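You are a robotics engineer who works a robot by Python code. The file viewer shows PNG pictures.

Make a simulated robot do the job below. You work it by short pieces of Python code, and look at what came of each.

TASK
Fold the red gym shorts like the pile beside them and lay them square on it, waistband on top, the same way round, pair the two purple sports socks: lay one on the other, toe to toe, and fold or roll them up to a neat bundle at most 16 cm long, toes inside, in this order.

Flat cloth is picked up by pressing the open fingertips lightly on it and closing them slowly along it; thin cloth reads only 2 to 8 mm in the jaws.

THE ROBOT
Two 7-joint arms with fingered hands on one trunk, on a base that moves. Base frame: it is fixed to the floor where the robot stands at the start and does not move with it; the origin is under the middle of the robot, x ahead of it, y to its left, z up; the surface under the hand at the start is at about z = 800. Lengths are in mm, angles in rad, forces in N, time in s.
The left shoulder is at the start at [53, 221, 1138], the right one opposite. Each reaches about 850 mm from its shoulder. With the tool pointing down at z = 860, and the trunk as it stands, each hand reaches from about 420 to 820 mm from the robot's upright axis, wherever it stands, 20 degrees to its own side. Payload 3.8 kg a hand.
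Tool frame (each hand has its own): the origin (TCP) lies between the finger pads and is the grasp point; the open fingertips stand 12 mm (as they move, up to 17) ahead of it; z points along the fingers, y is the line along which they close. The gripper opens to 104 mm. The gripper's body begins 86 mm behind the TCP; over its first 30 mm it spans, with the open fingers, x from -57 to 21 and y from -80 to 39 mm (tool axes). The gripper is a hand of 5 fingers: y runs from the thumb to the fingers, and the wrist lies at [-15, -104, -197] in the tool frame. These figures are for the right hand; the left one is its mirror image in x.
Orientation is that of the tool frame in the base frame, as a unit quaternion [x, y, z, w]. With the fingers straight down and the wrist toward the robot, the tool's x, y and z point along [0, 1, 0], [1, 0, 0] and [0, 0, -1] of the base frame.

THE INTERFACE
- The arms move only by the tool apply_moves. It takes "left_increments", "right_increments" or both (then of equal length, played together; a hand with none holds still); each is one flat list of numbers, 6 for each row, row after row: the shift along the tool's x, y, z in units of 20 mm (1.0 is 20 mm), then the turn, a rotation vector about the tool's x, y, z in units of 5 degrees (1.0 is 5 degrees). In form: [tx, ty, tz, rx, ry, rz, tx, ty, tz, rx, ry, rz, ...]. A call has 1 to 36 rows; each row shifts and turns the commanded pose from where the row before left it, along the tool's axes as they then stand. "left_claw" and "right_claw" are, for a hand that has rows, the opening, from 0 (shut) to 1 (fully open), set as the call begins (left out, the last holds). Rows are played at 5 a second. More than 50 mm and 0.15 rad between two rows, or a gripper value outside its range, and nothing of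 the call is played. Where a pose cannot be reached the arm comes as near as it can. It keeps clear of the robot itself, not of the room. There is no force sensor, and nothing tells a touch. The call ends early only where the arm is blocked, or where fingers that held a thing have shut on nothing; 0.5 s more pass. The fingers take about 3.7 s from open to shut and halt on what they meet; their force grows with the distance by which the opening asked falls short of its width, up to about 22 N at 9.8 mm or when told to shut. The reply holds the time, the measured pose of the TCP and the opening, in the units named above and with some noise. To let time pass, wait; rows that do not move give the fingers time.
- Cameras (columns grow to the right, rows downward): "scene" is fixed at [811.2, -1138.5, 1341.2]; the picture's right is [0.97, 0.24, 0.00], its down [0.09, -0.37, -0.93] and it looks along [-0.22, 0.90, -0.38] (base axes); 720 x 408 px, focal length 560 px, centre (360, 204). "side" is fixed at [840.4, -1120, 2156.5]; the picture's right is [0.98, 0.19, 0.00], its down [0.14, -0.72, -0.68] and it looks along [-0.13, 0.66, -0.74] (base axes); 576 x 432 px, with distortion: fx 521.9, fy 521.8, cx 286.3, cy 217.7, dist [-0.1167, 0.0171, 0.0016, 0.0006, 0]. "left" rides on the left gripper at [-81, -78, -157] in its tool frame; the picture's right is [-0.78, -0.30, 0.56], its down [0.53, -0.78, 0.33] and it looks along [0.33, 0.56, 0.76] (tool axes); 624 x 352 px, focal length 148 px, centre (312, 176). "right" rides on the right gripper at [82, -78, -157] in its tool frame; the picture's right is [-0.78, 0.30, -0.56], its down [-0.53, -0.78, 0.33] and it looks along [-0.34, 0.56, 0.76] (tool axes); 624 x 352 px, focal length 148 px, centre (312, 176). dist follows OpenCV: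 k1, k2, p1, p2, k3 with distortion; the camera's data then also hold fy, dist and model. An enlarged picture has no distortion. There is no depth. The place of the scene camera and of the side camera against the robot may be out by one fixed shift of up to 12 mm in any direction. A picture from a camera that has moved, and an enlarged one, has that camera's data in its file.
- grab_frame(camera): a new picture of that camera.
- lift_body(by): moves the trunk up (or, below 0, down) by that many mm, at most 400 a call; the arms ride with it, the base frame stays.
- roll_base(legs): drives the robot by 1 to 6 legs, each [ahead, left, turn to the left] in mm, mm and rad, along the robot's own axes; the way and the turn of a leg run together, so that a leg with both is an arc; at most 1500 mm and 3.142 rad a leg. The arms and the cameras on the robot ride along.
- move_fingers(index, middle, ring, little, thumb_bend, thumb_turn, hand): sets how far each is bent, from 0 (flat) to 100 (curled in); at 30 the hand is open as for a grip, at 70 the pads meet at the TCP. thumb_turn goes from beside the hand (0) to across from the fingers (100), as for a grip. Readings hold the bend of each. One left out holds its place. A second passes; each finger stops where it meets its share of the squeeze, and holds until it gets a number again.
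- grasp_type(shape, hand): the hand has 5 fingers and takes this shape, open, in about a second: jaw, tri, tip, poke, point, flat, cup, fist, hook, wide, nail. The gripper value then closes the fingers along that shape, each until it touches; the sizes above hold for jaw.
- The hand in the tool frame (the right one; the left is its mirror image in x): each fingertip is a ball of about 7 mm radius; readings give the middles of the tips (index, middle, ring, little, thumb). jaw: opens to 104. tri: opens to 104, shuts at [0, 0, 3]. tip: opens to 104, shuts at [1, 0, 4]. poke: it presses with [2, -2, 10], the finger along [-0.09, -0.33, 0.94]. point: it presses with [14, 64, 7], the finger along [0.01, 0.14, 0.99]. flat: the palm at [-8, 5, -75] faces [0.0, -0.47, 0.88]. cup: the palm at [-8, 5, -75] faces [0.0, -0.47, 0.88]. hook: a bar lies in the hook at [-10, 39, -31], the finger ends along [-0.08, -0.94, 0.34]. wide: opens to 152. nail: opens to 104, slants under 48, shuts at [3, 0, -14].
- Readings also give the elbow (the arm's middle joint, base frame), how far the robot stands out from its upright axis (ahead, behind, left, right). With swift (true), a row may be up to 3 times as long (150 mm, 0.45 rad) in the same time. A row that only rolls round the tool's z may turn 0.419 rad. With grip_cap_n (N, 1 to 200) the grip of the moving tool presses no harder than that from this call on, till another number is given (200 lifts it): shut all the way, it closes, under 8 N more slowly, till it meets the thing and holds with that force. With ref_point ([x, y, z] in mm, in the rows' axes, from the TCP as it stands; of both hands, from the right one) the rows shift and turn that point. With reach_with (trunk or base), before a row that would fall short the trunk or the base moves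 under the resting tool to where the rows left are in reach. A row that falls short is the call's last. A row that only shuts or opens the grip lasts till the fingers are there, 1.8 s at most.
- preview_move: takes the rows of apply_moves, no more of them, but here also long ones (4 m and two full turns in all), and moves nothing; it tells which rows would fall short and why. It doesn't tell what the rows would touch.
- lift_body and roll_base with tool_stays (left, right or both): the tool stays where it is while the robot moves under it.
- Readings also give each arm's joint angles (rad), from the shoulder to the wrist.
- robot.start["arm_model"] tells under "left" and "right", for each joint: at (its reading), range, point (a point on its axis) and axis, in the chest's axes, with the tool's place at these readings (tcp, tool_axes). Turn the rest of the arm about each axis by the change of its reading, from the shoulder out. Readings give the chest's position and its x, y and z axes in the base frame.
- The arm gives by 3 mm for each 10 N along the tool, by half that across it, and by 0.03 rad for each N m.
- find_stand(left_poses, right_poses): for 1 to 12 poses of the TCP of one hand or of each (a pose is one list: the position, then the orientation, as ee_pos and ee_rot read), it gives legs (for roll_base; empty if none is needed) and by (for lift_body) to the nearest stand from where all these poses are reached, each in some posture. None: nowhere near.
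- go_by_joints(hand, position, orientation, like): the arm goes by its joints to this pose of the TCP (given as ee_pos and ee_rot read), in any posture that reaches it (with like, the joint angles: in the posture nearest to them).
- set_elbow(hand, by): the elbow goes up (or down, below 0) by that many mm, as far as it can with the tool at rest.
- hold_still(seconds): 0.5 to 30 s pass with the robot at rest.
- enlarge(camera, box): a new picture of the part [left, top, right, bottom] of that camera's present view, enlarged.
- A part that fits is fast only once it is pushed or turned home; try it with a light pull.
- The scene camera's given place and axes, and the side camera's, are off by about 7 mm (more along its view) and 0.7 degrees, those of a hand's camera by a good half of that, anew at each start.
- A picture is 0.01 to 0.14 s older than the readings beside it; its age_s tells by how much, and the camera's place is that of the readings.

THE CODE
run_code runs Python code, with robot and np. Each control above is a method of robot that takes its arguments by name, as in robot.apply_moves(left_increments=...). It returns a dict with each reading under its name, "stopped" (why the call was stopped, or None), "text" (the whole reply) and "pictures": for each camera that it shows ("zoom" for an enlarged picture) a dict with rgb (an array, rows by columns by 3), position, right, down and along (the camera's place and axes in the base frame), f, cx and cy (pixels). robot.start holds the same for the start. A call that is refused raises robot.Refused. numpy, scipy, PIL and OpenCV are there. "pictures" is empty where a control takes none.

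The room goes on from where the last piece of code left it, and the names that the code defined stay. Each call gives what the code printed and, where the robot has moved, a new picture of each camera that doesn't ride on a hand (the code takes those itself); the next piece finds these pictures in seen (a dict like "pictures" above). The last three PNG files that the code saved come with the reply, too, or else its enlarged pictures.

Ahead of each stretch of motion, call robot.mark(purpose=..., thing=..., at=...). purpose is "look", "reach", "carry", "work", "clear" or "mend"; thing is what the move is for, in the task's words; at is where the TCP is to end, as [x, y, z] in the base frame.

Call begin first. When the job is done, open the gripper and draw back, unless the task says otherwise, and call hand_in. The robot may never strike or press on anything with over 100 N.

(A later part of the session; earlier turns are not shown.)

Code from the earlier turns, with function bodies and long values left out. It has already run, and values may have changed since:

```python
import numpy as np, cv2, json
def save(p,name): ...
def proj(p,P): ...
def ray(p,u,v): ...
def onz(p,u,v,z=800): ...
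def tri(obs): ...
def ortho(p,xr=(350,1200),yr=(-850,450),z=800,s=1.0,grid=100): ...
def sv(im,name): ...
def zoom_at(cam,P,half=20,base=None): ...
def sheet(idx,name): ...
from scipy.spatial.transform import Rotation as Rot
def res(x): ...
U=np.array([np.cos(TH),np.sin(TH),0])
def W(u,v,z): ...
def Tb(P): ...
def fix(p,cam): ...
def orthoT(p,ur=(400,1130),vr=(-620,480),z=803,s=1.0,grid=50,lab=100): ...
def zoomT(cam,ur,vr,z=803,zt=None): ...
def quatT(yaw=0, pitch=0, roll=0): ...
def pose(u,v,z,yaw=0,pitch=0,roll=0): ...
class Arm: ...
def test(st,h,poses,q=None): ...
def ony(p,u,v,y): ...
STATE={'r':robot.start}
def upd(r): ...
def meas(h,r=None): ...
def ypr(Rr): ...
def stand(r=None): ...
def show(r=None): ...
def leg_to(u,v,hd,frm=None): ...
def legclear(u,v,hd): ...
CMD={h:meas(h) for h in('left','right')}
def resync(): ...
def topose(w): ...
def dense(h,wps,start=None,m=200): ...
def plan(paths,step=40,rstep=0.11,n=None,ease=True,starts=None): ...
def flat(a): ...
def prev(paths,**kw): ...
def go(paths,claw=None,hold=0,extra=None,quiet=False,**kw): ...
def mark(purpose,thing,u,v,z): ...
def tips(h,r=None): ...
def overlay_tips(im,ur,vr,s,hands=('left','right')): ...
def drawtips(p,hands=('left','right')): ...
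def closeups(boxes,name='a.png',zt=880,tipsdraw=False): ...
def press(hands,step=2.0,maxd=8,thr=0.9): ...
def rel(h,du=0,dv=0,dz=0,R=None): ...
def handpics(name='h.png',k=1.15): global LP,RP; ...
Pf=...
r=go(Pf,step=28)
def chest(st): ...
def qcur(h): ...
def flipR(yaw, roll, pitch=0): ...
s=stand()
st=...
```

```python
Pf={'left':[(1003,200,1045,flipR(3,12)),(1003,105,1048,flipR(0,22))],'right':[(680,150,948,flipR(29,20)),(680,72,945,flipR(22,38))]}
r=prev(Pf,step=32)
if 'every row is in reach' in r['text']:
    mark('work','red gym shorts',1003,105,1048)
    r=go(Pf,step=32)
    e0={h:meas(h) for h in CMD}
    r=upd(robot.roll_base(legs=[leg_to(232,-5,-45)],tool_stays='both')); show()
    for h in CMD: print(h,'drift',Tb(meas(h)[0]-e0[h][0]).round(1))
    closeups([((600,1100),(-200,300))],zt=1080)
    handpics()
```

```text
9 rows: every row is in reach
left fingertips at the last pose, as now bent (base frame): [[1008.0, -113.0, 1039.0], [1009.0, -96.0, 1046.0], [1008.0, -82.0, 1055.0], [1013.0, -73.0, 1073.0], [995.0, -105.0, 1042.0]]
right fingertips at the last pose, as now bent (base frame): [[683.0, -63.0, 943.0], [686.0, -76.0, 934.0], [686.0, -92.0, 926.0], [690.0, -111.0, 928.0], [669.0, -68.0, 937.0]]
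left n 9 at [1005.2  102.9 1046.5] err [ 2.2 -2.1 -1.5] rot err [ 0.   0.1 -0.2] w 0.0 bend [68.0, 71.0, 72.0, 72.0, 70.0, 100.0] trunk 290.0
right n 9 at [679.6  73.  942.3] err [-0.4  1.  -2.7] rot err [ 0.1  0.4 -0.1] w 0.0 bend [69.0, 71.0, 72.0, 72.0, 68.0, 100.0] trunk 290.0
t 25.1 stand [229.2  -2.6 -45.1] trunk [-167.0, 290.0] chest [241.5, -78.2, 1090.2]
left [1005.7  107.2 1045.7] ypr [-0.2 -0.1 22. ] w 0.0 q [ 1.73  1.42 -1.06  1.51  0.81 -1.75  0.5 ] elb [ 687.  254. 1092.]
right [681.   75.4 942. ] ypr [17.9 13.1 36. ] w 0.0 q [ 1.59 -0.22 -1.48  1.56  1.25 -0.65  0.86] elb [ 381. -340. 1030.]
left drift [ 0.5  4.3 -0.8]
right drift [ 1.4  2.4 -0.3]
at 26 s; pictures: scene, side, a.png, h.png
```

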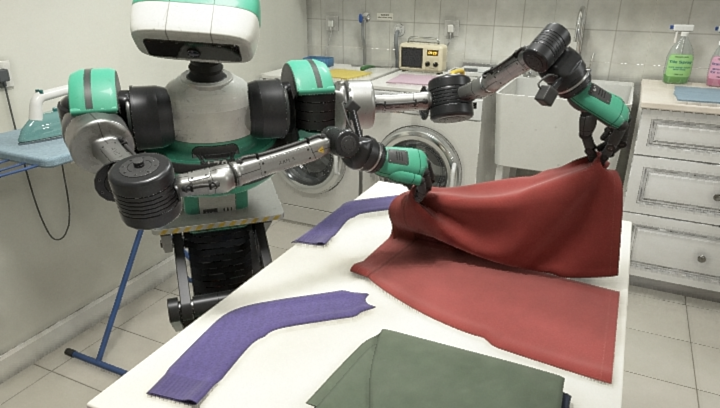

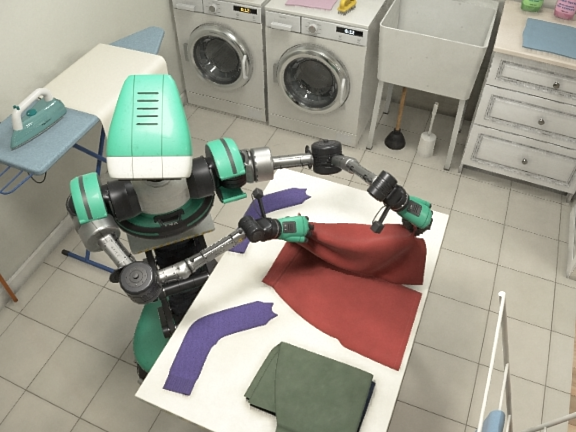

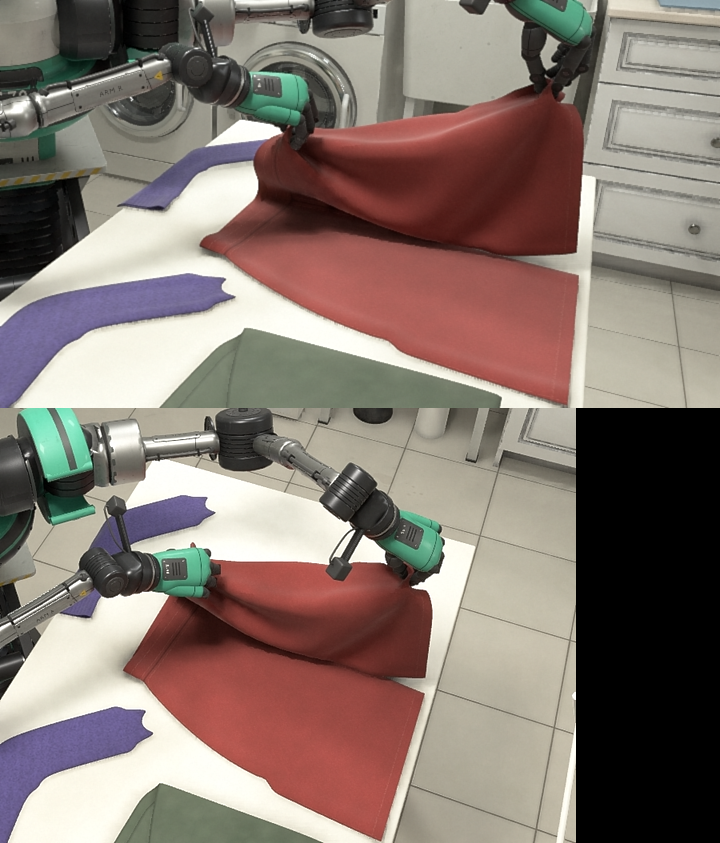

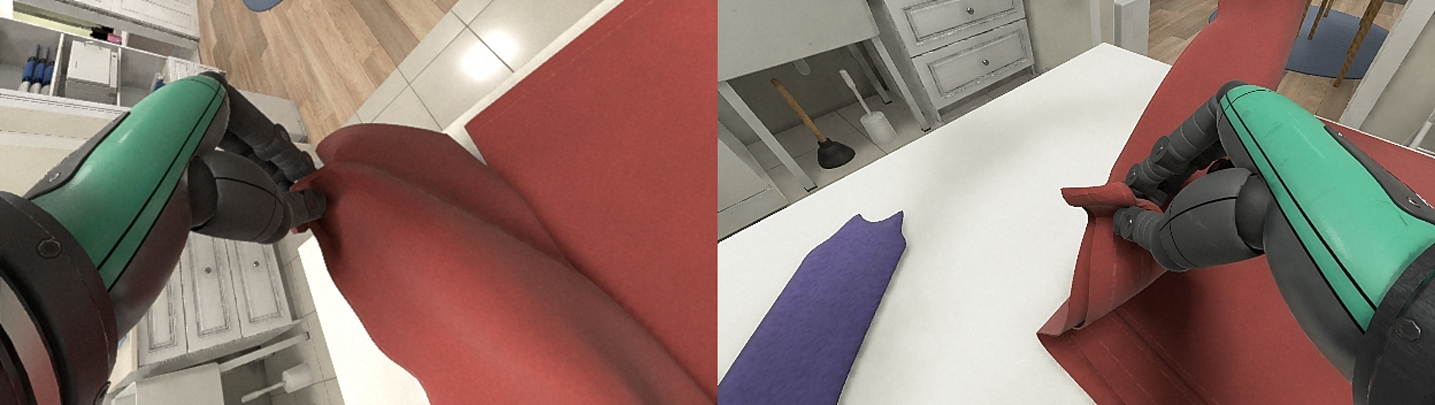

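```python
def fullhands(name='h.png',k=1.6):
    global LF,RF
    LF=robot.grab_frame(camera='left')['pictures']['left']; RF=robot.grab_frame(camera='right')['pictures']['right']
    sv(cv2.resize(np.vstack([LF['rgb'],RF['rgb']]),None,fx=k,fy=k,interpolation=cv2.INTER_CUBIC),name)
fullhands()
z=robot.enlarge(camera='right',box=[280,40,460,200])['pictures']['zoom']; sv(cv2.resize(z['rgb'],None,fx=1.6,fy=1.6,interpolation=cv2.INTER_CUBIC),'a.png')
```

```text
at 26 s; pictures: h.png, a.png
```

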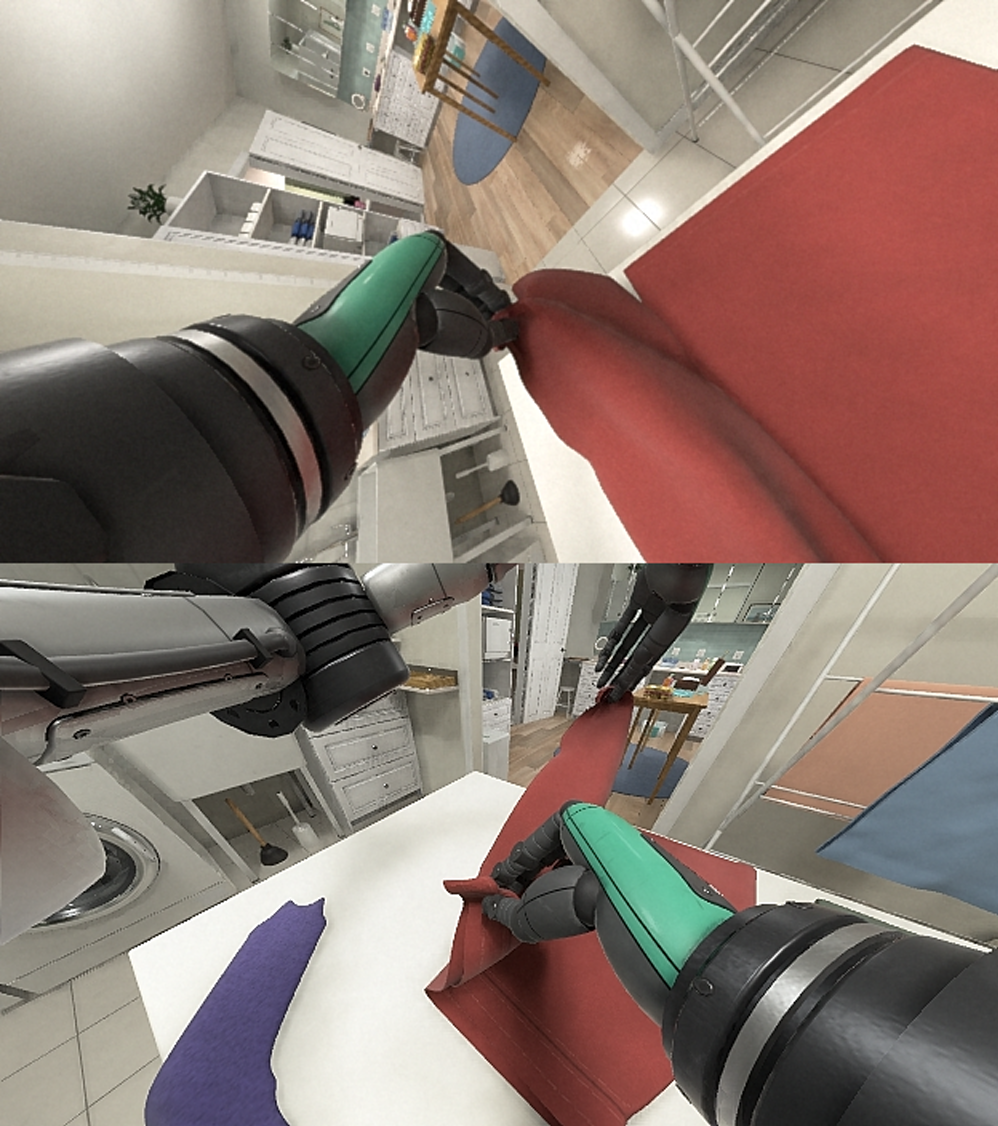

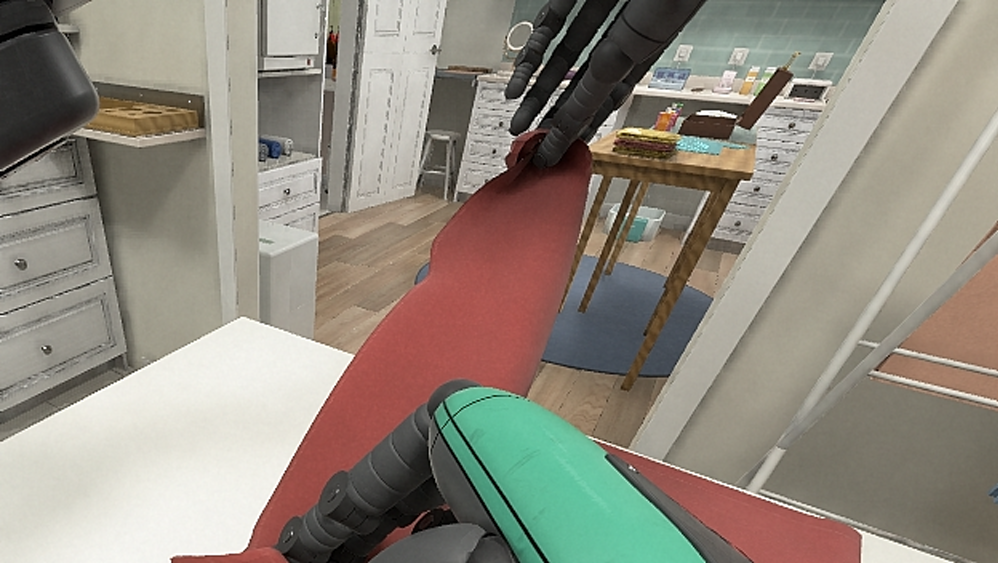

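```python
s=stand(); st=(s[0],s[1],s[2],0)
def lowest(h,w):
    p,Rr=topose(w); m=-1 if h=='left' else 1
    pts={'cam':(82*m,-78,-157,28),'little':(-43*m,10,-12,8),'knuck':(-50*m,35,-60,12),'body':(-50*m,-70,-100,12),'wrist':(-15*m,-104,-197,45),'ring':(-27*m,8,0,7)}
    return {k:round((p+Rr.apply(v[:3]))[2]-v[3]) for k,v in pts.items()}
for pit in (20,35):
    wl=[(1003,30,1045,flipR(0,50,pit*0.6)),(1003,-70,1000,flipR(0,85,pit)),(1003,-140,930,flipR(0,85,pit)),(1003,-172,860,flipR(0,60,pit*0.7))]
    test(st,'left',wl,qcur('left')); print([lowest('left',w) for w in wl[-2:]])
wr=[(680,40,935,flipR(18,60)),(680,5,915,flipR(12,88)),(680,-25,885,flipR(10,88)),(680,-42,860,flipR(10,65))]
test(st,'right',wr,qcur('right')); print([lowest('right',w) for w in wr[-2:]])
```

```text
left [1003, 30, 1045] err 0 0.00 q [ 1.71  1.19 -1.23  1.61  0.36 -1.87  0.4 ] marg 0.14 j6 sw 474 elb [ 716.  192. 1081.] wr [ 860.  -92. 1167.]
left [1003, -70, 1000] err 0 0.00 q [ 1.66  0.84 -1.53  1.38 -0.   -1.89  0.16] marg 0.12 j6 sw 516 elb [ 728.   92. 1054.] wr [ 837. -218. 1028.]
left [1003, -140, 930] err 0 0.00 q [ 1.56  0.54 -1.54  0.99 -0.03 -1.81  0.27] marg 0.20 j6 sw 573 elb [ 707.    8. 1021.] wr [ 837. -288.  958.]
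left [1003, -172, 860] err 0 0.00 q [ 1.49  0.39 -1.34  0.74  0.07 -1.68  0.59] marg 0.32 j6 sw 599 elb [ 687.  -29. 1005.] wr [ 854. -308.  956.]
[{'cam': 831, 'little': 966, 'knuck': 974, 'body': 974, 'wrist': 913, 'ring': 950}, {'cam': 828, 'little': 896, 'knuck': 925, 'body': 931, 'wrist': 911, 'ring': 877}]
left [1003, 30, 1045] err 0 0.00 q [ 1.66  1.3  -1.23  1.76  0.33 -1.76  0.45] marg 0.25 j6 sw 441 elb [ 705.  221. 1078.] wr [ 835.  -73. 1151.]
left [1003, -70, 1000] err 0 0.00 q [ 1.59  1.03 -1.48  1.67 -0.07 -1.73  0.16] marg 0.28 j6 sw 462 elb [ 724.  148. 1049.] wr [ 804. -170. 1024.]
left [1003, -140, 930] err 0 0.00 q [ 1.5   0.76 -1.51  1.36 -0.13 -1.71  0.26] marg 0.30 j6 sw 519 elb [ 721.   72. 1016.] wr [ 804. -240.  954.]
left [1003, -172, 860] err 0 0.00 q [ 1.41  0.55 -1.33  1.05 -0.04 -1.67  0.63] marg 0.34 j6 sw 566 elb [702.  19. 991.] wr [ 826. -282.  941.]
[{'cam': 828, 'little': 966, 'knuck': 974, 'body': 971, 'wrist': 909, 'ring': 950}, {'cam': 816, 'little': 897, 'knuck': 926, 'body': 922, 'wrist': 896, 'ring': 878}]
right [680, 40, 935] err 0 0.00 q [ 1.36 -0.03 -1.46  1.61  1.49 -0.39  0.65] marg 0.37 j2 sw 473 elb [ 339. -371.  963.] wr [ 585. -154.  993.]
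right [680, 5, 915] err 0 0.00 q [ 0.85 -0.03 -1.17  1.48  2.03 -0.52 -0.01] marg 0.38 j2 sw 498 elb [ 276. -313.  853.] wr [ 581. -193.  886.]
right [680, -25, 885] err 0 0.00 q [ 0.8   0.   -1.11  1.43  2.05 -0.61 -0.06] marg 0.40 j2 sw 508 elb [ 263. -313.  845.] wr [ 580. -223.  859.]
right [680, -42, 860] err 0 0.00 q [ 1.11  0.12 -1.34  1.54  1.75 -0.51  0.28] marg 0.52 j2 sw 487 elb [ 284. -379.  903.] wr [ 580. -235.  914.]
[{'cam': 930, 'little': 837, 'knuck': 832, 'body': 815, 'wrist': 814, 'ring': 853}, {'cam': 959, 'little': 820, 'knuck': 834, 'body': 835, 'wrist': 869, 'ring': 830}]
at 26 s; pictures: none, as the robot has not moved
```

```python
OFF={h:(meas(h)[0]-CMD[h][0]) for h in CMD}
resync()
Pf={'left':[(1005,25,1045,flipR(0,52,14)),(1005,-72,1000,flipR(0,88,25))],'right':[(680,42,935,flipR(17,57)),(678,5,915,flipR(12,76))]}
r=prev(Pf,step=30)
if 'every row is in reach' in r['text']:
    mark('work','red gym shorts',1005,-72,1000)
    r=go(Pf,step=30); show()
    closeups([((600,1100),(-250,200))],zt=1040)
    fullhands()
```

```text
14 rows: every row is in reach
left fingertips at the last pose, as now bent (base frame): [[975.0, -278.0, 993.0], [973.0, -276.0, 1011.0], [968.0, -276.0, 1027.0], [962.0, -288.0, 1043.0], [964.0, -271.0, 998.0]]
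right fingertips at the last pose, as now bent (base frame): [[667.0, -130.0, 921.0], [670.0, -135.0, 905.0], [668.0, -143.0, 889.0], [670.0, -159.0, 878.0], [652.0, -130.0, 913.0]]
left n 14 at [1004.4  -70.8  999.5] err [-0.6  1.2 -0.5] rot err [ 0. -0.  0.] w 0.0 bend [68.0, 71.0, 72.0, 72.0, 70.0, 100.0] trunk 290.0
right n 14 at [677.5   6.  916. ] err [-0.5  1.   1. ] rot err [0.2 0.  0.1] w 0.0 bend [69.0, 71.0, 72.0, 72.0, 68.0, 100.0] trunk 290.0
t 29.8 stand [229.4  -2.7 -45.1] trunk [-167.0, 290.0] chest [241.4, -78.9, 1089.4]
left [1004.4  -70.8  999.5] ypr [-25.    0.8  88.2] w 0.0 q [ 1.66  0.9  -1.56  1.47 -0.03 -1.84  0.14] elb [ 729.  108. 1055.]
right [677.5   6.  916. ] ypr [ 3.  11.6 75.9] w 0.0 q [ 1.08  0.04 -1.33  1.58  1.85 -0.41  0.28] elb [ 295. -360.  895.]
at 30 s; pictures: scene, side, a.png, h.png
```

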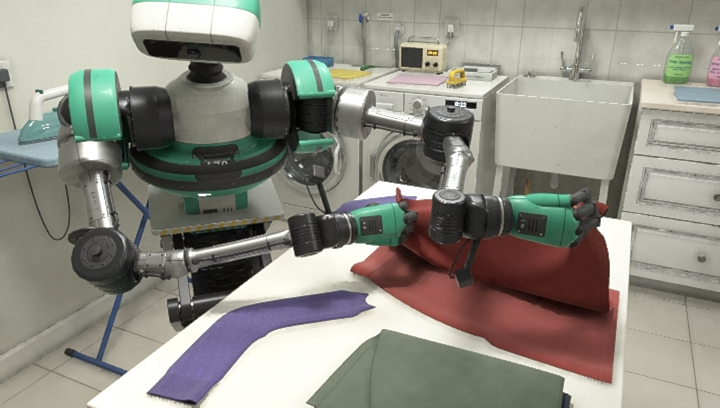

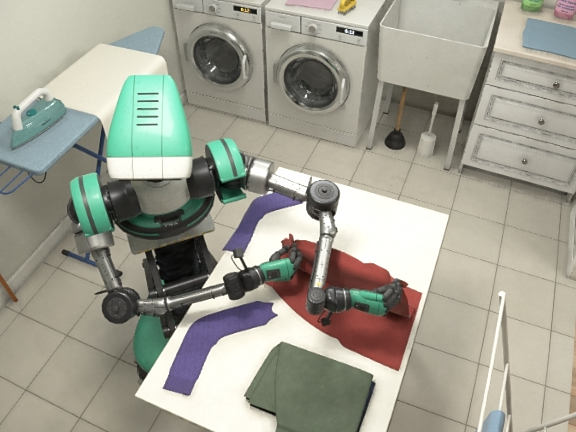

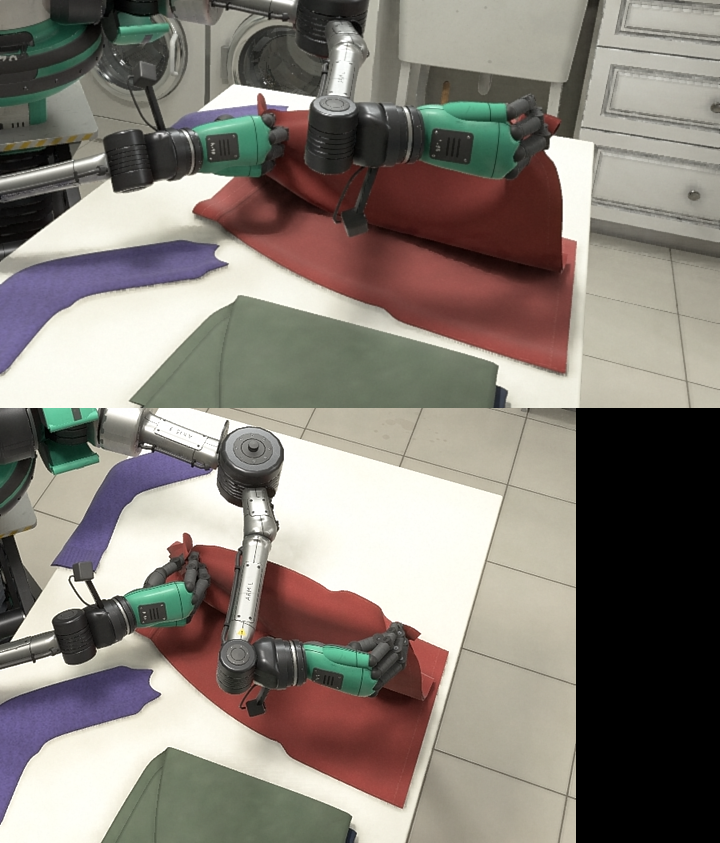

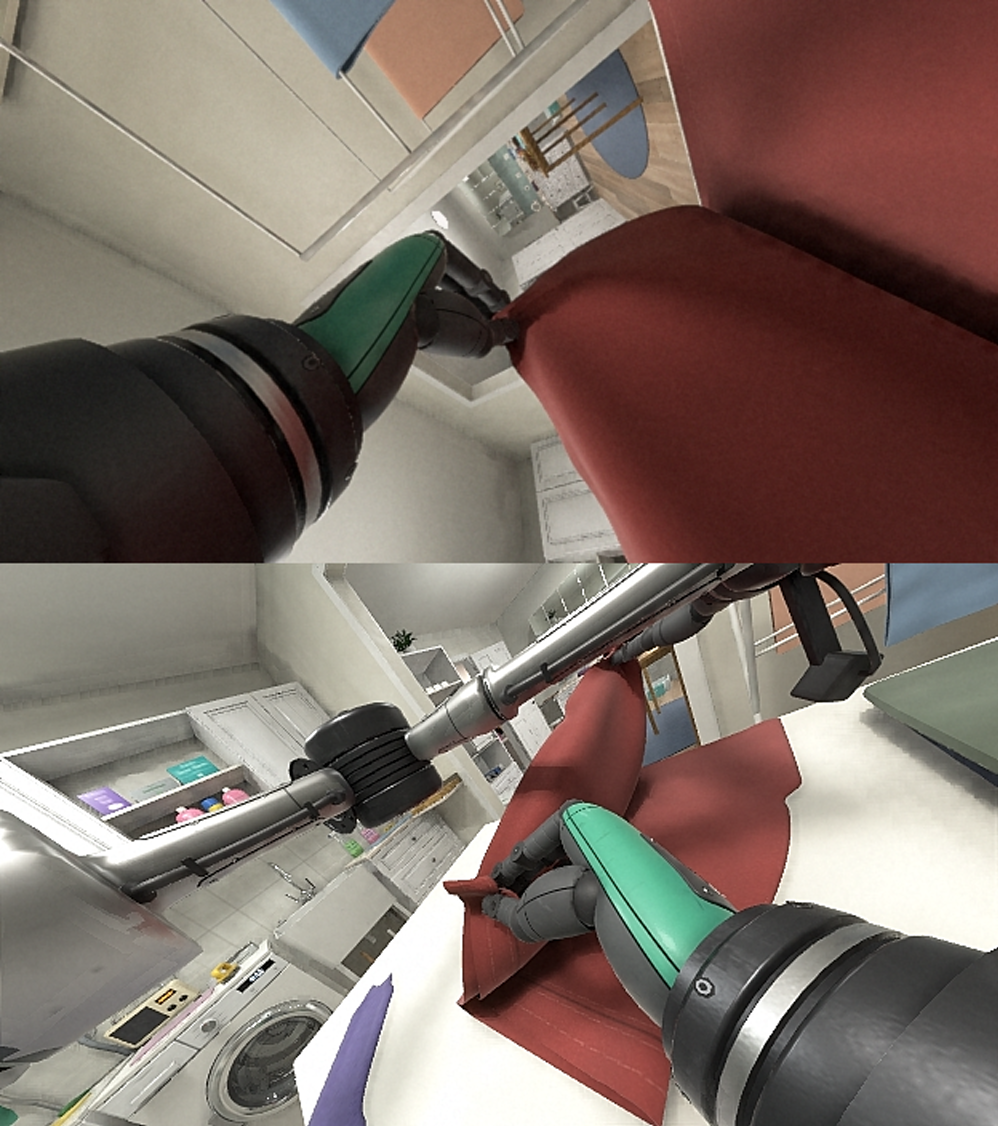

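```python
Pf={'left':[(1004,-135,935,flipR(0,76,22)),(1003,-168,872,flipR(0,54,16))],'right':[(678,-24,885,flipR(10,72)),(678,-44,856,flipR(8,60))]}
print(lowest('left',Pf['left'][-1]),lowest('right',Pf['right'][-1]))
r=prev(Pf,step=25)
if 'every row is in reach' in r['text']:
    mark('work','red gym shorts',1003,-168,872)
    r=go(Pf,step=25); show()
    closeups([((600,1100),(-250,200))],zt=900)
    fullhands()
    sv(orthoT(zoomT('side',(560,1110),(-280,200)),(560,1110),(-280,200),s=1.5),'o1.png')
```

```text
{'cam': 854, 'little': 907, 'knuck': 940, 'body': 946, 'wrist': 934, 'ring': 888} {'cam': 967, 'little': 818, 'knuck': 835, 'body': 843, 'wrist': 884, 'ring': 827}
10 rows: every row is in reach
left fingertips at the last pose, as now bent (base frame): [[952.0, -375.0, 864.0], [951.0, -364.0, 879.0], [949.0, -355.0, 893.0], [948.0, -357.0, 914.0], [940.0, -367.0, 867.0]]
right fingertips at the last pose, as now bent (base frame): [[658.0, -177.0, 860.0], [659.0, -185.0, 845.0], [654.0, -198.0, 833.0], [655.0, -216.0, 826.0], [643.0, -179.0, 855.0]]
left n 10 at [1002.5 -167.1  871.7] err [-0.5  0.9 -0.3] rot err [-0.  -0.1 -0.2] w 0.0 bend [68.0, 71.0, 72.0, 72.0, 70.0, 100.0] trunk 290.0
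right n 10 at [677.  -43.  856.9] err [-1.   1.   0.9] rot err [0.  0.1 0.1] w 0.0 bend [69.0, 71.0, 72.0, 72.0, 68.0, 100.0] trunk 290.0
t 32.7 stand [229.4  -2.7 -45.1] trunk [-167.0, 290.0] chest [241.0, -78.8, 1090.8]
left [1002.5 -167.1  871.7] ypr [-13.3   9.4  55.1] w 0.0 q [ 1.48  0.53 -1.31  0.97  0.1  -1.71  0.65] elb [ 704.    7. 1008.]
right [677.  -43.  856.9] ypr [ 4.1  6.8 59.8] w 0.0 q [ 1.27  0.14 -1.47  1.58  1.68 -0.44  0.48] elb [ 295. -400.  938.]
at 33 s; pictures: scene, side, a.png, h.png, o1.png
```

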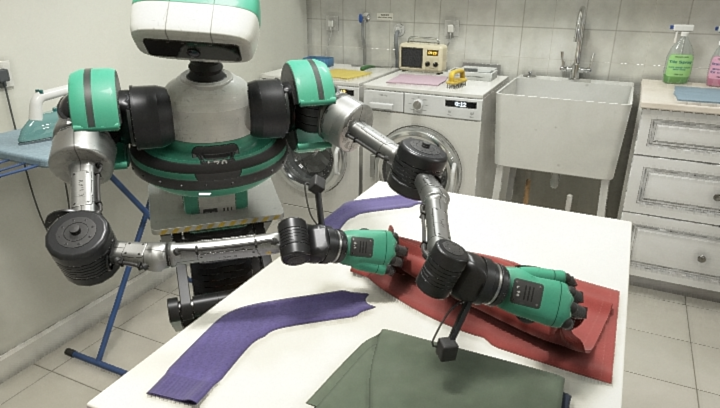

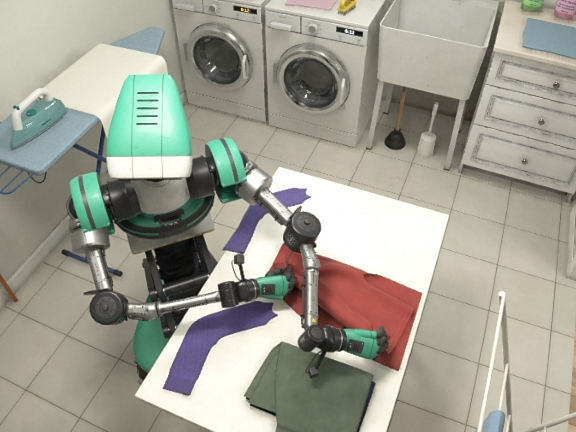

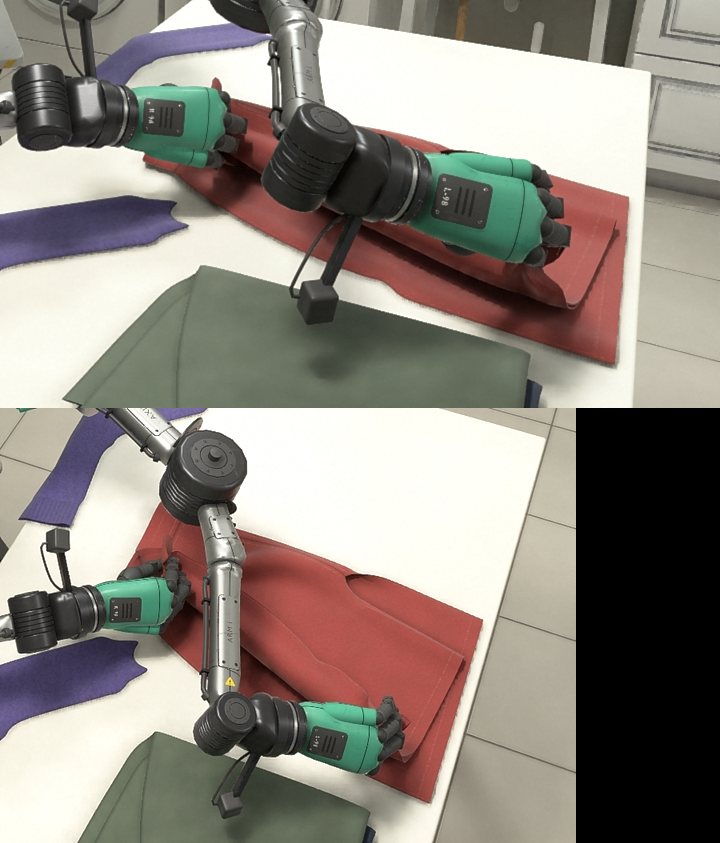

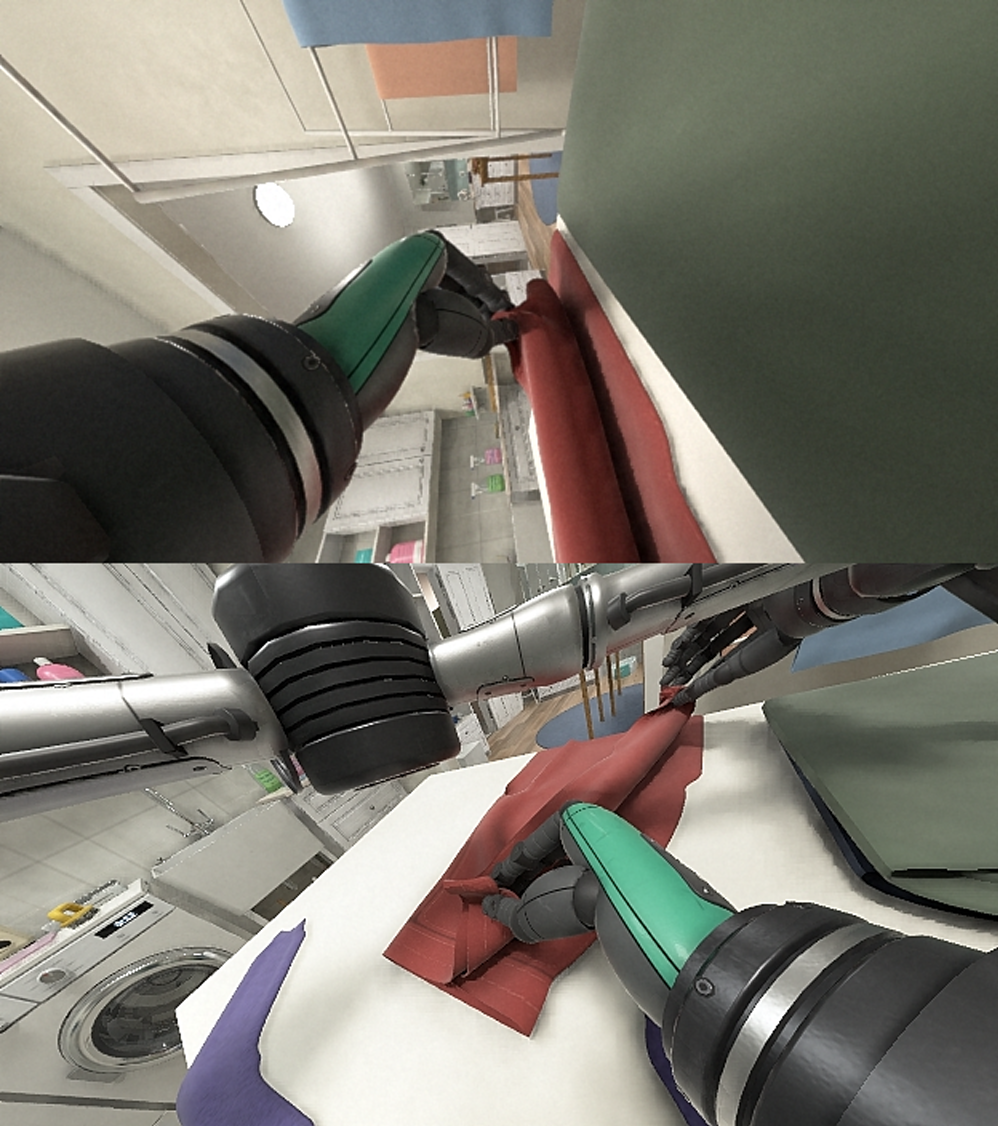

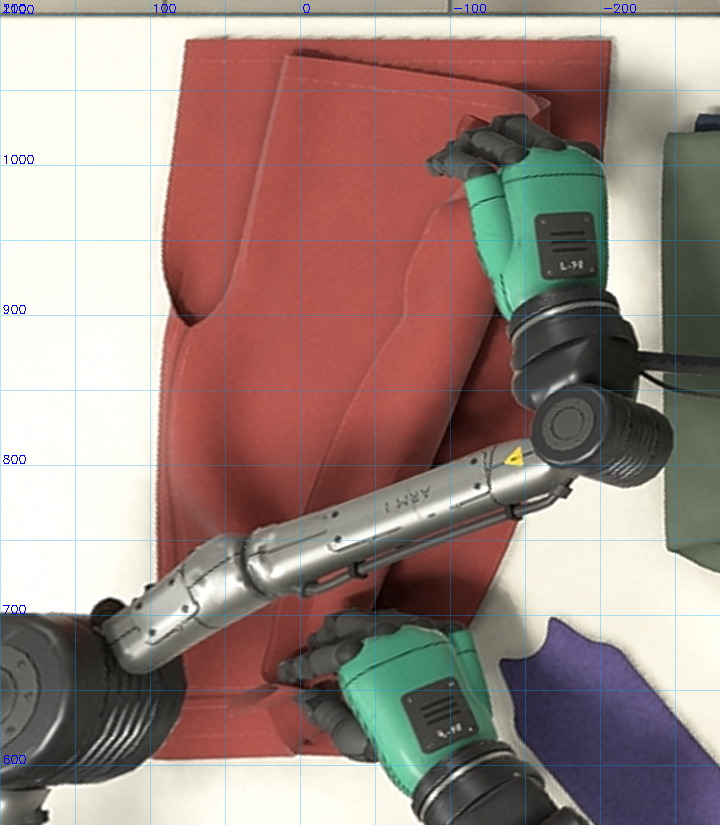

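```python
mark('mend','red gym shorts',1007,-50,905)
Pf={'left':[(1005,-70,975,flipR(0,54,16)),(1009,62,1042,flipR(0,50,14)),(1009,18,975,flipR(0,52,15)),(1008,-48,905,flipR(0,54,16))],
    'right':[(678,5,898,flipR(10,58)),(679,72,935,flipR(14,55)),(679,52,903,flipR(12,57)),(678,22,872,flipR(10,59))]}
r=prev(Pf,step=28)
if 'every row is in reach' in r['text']:
    r=go(Pf,step=28)
    closeups([((600,1100),(-250,200))],zt=920)
    fullhands()
    sv(orthoT(zoomT('side',(560,1110),(-280,200)),(560,1110),(-280,200),s=1.5),'o1.png')
```

```text
19 rows: every row is in reach
left fingertips at the last pose, as now bent (base frame): [[981.0, -258.0, 897.0], [981.0, -248.0, 912.0], [978.0, -239.0, 926.0], [977.0, -240.0, 947.0], [970.0, -250.0, 900.0]]
right fingertips at the last pose, as now bent (base frame): [[671.0, -112.0, 875.0], [673.0, -121.0, 861.0], [669.0, -134.0, 849.0], [670.0, -152.0, 843.0], [657.0, -115.0, 869.0]]
left n 19 at [1007.1  -46.9  905. ] err [-0.9  1.1  0. ] rot err [-0.  -0.1  0.1] w 0.0 bend [68.0, 71.0, 72.0, 72.0, 70.0, 100.0] trunk 290.0
right n 19 at [677.3  22.6 872.6] err [-0.7  0.6  0.6] rot err [ 0.1 -0.1  0.1] w 0.0 bend [69.0, 71.0, 72.0, 72.0, 68.0, 100.0] trunk 290.0
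at 38 s; pictures: scene, side, a.png, h.png, o1.png
```

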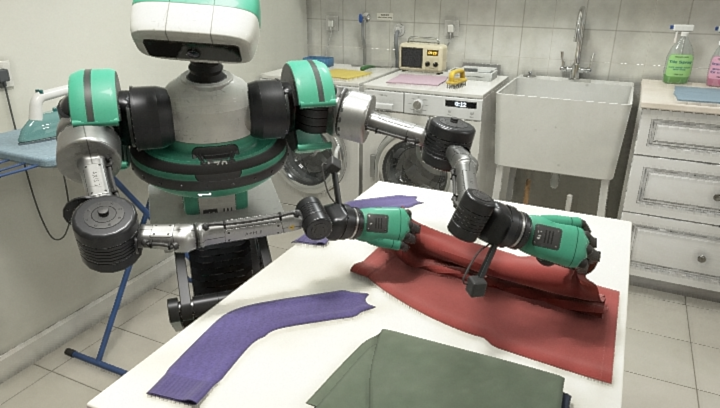

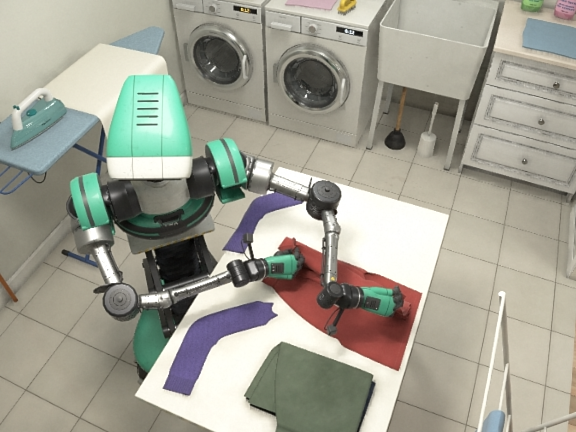

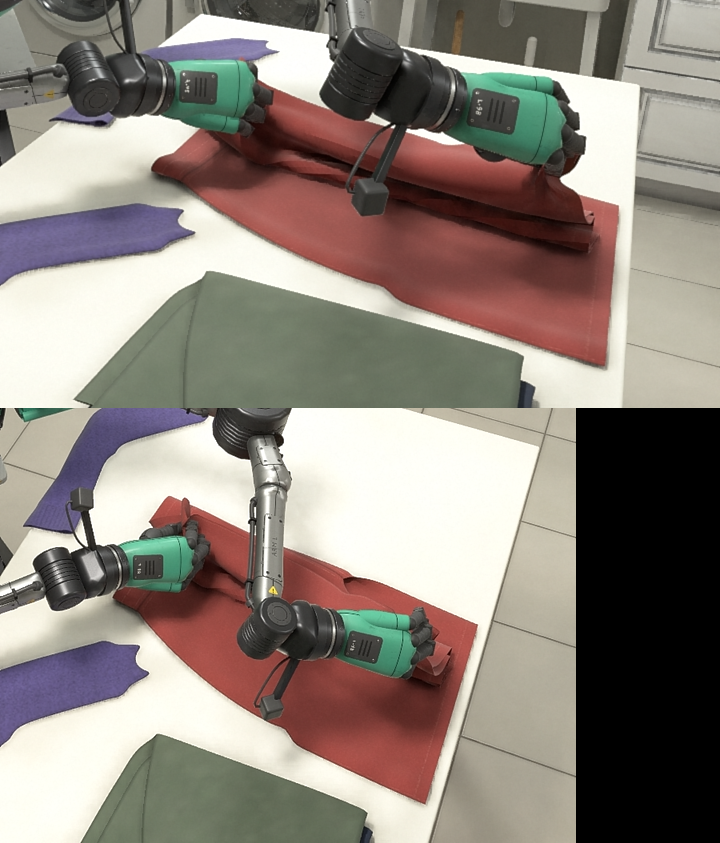

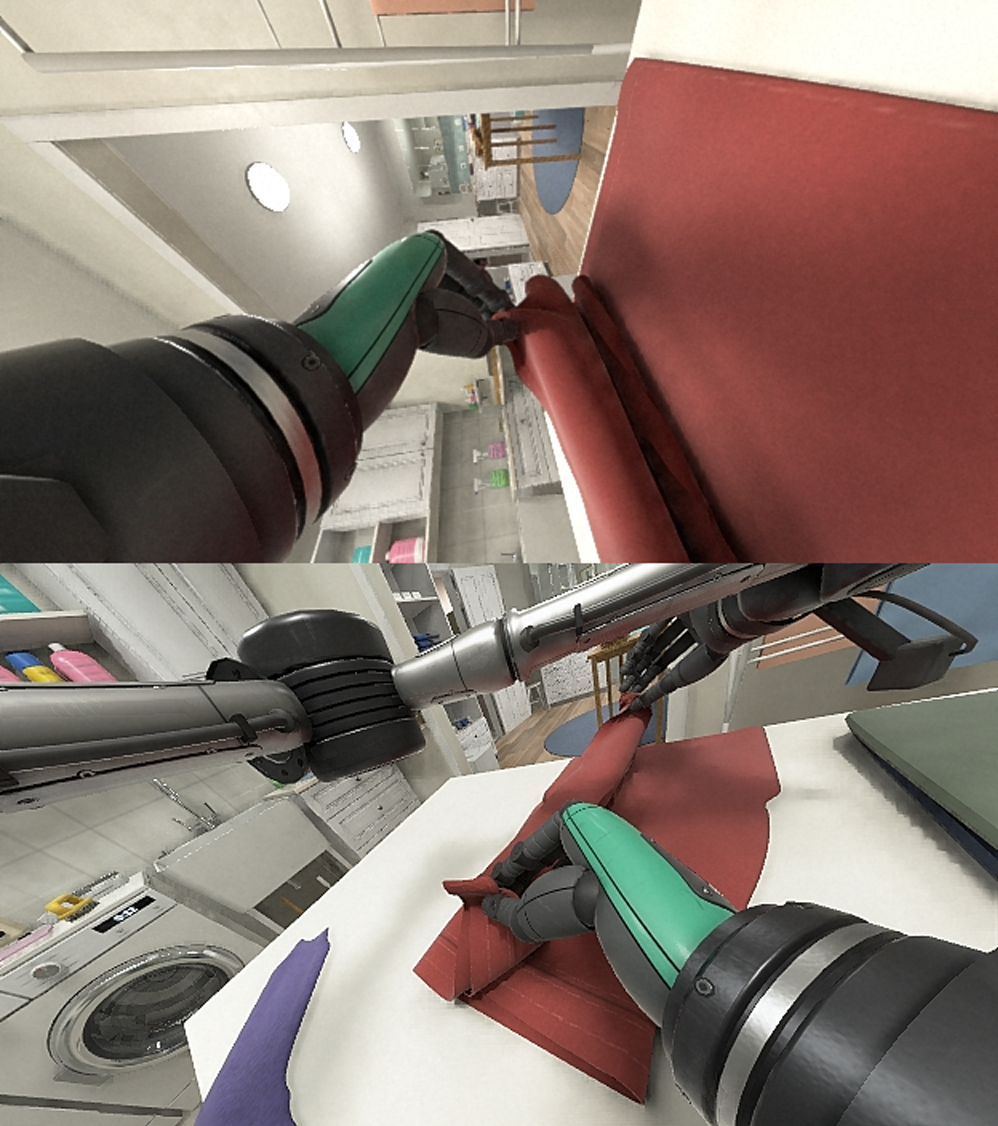

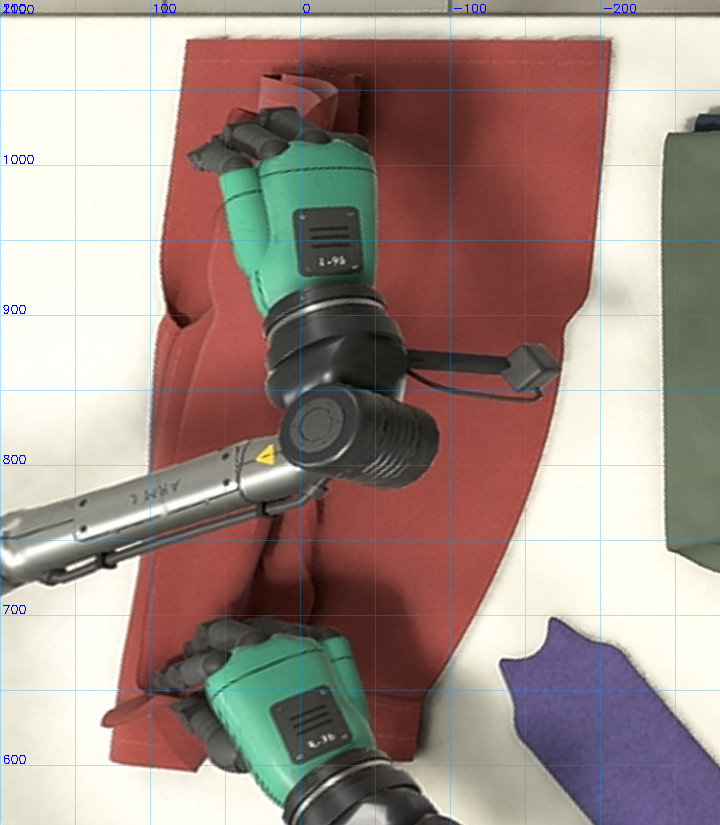

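```python
mark('mend','red gym shorts',1007,130,1086)
Pf={'left':[(1007,20,1030,flipR(0,50,16)),(1007,132,1086,flipR(0,42,16))],
    'right':[(679,70,935,flipR(13,55)),(680,122,968,flipR(20,50))]}
r=prev(Pf,step=30)
if 'every row is in reach' in r['text']:
    r=go(Pf,step=30); show()
    closeups([((600,1100),(-250,200))],zt=1100)
    fullhands()
    sv(orthoT(zoomT('side',(560,1110),(-280,200)),(560,1110),(-280,200),s=1.5),'o1.png')
```

```text
12 rows: every row is in reach
left fingertips at the last pose, as now bent (base frame): [[1018.0, -84.0, 1079.0], [1017.0, -70.0, 1091.0], [1015.0, -59.0, 1103.0], [1015.0, -56.0, 1123.0], [1006.0, -75.0, 1080.0]]
right fingertips at the last pose, as now bent (base frame): [[693.0, -13.0, 970.0], [696.0, -25.0, 959.0], [695.0, -40.0, 948.0], [699.0, -59.0, 946.0], [679.0, -18.0, 964.0]]
left n 12 at [1005.3  132.9 1085.6] err [-1.7  0.9 -0.4] rot err [ 0.  -0.2 -0. ] w 0.0 bend [68.0, 71.0, 72.0, 72.0, 70.0, 100.0] trunk 290.0
right n 12 at [678.9 123.1 967.8] err [-1.1  1.1 -0.2] rot err [-0.   0.2 -0.1] w 0.0 bend [69.0, 71.0, 72.0, 72.0, 68.0, 100.0] trunk 290.0
t 40.4 stand [229.4  -2.7 -45.1] trunk [-167.0, 290.0] chest [241.3, -78.9, 1090.1]
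left [1005.3  132.9 1085.6] ypr [-10.9  12.   43.2] w 0.0 q [ 1.62  1.54 -1.01  1.77  0.53 -1.67  0.35] elb [ 668.  281. 1091.]
right [678.9 123.1 967.8] ypr [13.  15.  48.3] w 0.0 q [ 1.62 -0.28 -1.54  1.54  1.18 -0.45  1.12] elb [ 390. -325. 1037.]
at 42 s; pictures: scene, side, a.png, h.png, o1.png
```

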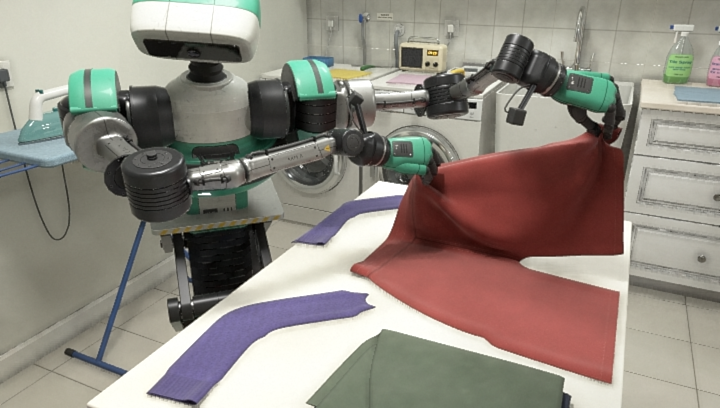

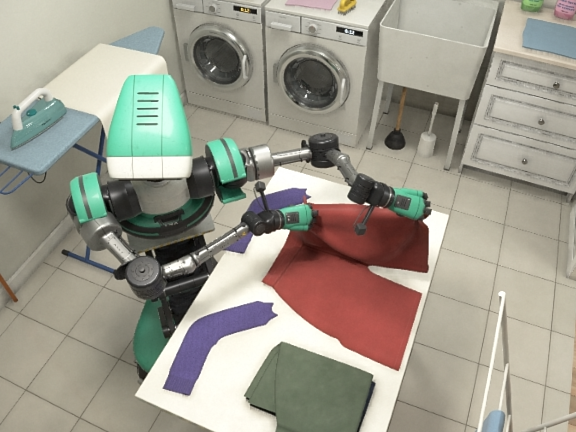

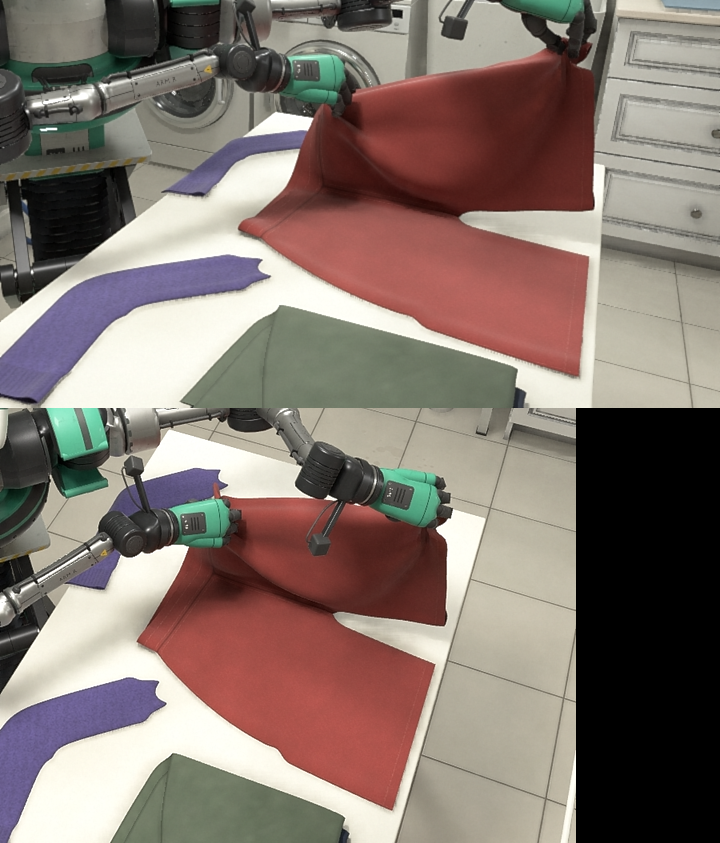

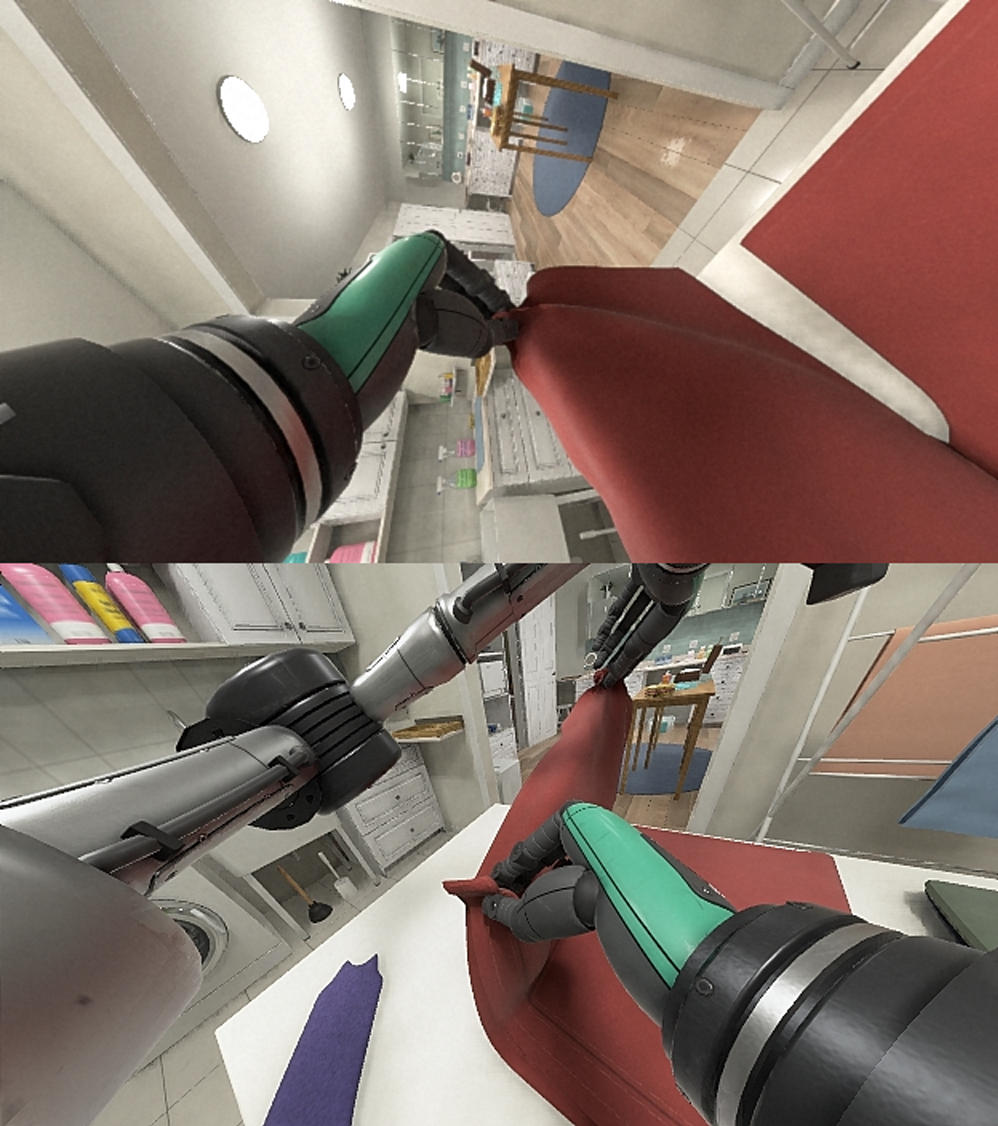

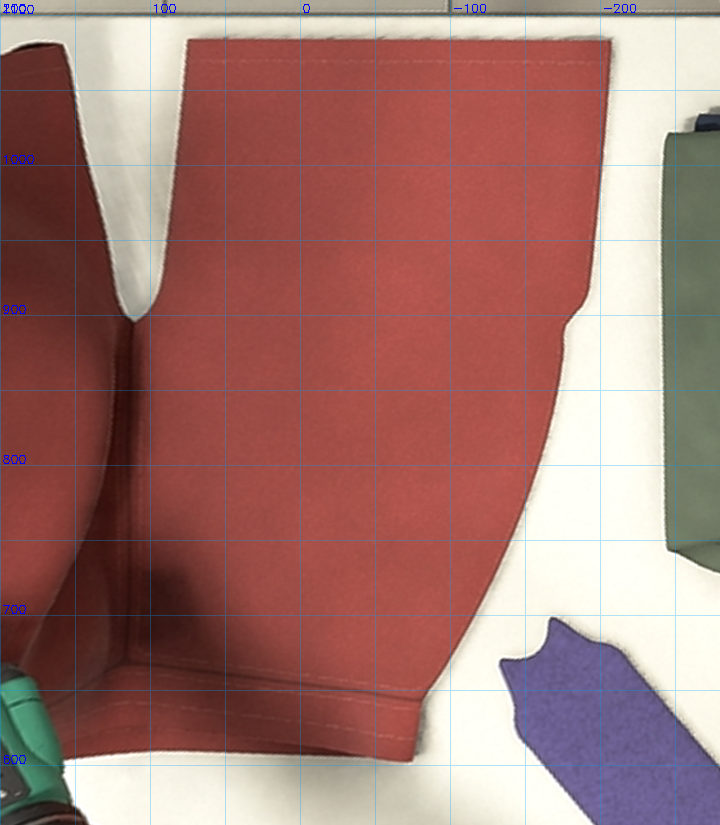

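```python
mark('work','red gym shorts',1008,-107,872)
Pf={'left':[(1008,70,1055,flipR(0,46,16)),(1008,6,987,flipR(0,51,16)),(1008,-55,923,flipR(0,54,16)),(1008,-108,871,flipR(0,54,16))],
    'right':[(679,74,947,flipR(16,54)),(679,38,909,flipR(12,57)),(678,6,875,flipR(10,59)),(678,-13,856,flipR(8,60))]}
r=prev(Pf,step=24)
if 'every row is in reach' in r['text']:
    r=go(Pf,step=24)
    closeups([((600,1100),(-250,200))],zt=900)
    fullhands()
    sv(orthoT(zoomT('side',(560,1110),(-280,200)),(560,1110),(-280,200),s=1.5),'o1.png')
```

```text
16 rows: every row is in reach
left fingertips at the last pose, as now bent (base frame): [[969.0, -318.0, 863.0], [969.0, -306.0, 877.0], [965.0, -298.0, 892.0], [964.0, -299.0, 912.0], [957.0, -309.0, 866.0]]
right fingertips at the last pose, as now bent (base frame): [[664.0, -146.0, 859.0], [665.0, -155.0, 845.0], [661.0, -167.0, 832.0], [661.0, -185.0, 826.0], [649.0, -148.0, 854.0]]
left n 16 at [1006.7 -107.6  871.2] err [-1.3  0.4  0.2] rot err [-0.1 -0.1  0.2] w 0.0 bend [68.0, 71.0, 72.0, 72.0, 70.0, 100.0] trunk 290.0
right n 16 at [676.5 -12.  856.6] err [-1.5  1.   0.6] rot err [-0.1 -0.2  0.2] w 0.0 bend [69.0, 71.0, 72.0, 72.0, 68.0, 100.0] trunk 290.0
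at 46 s; pictures: scene, side, a.png, h.png, o1.png
```

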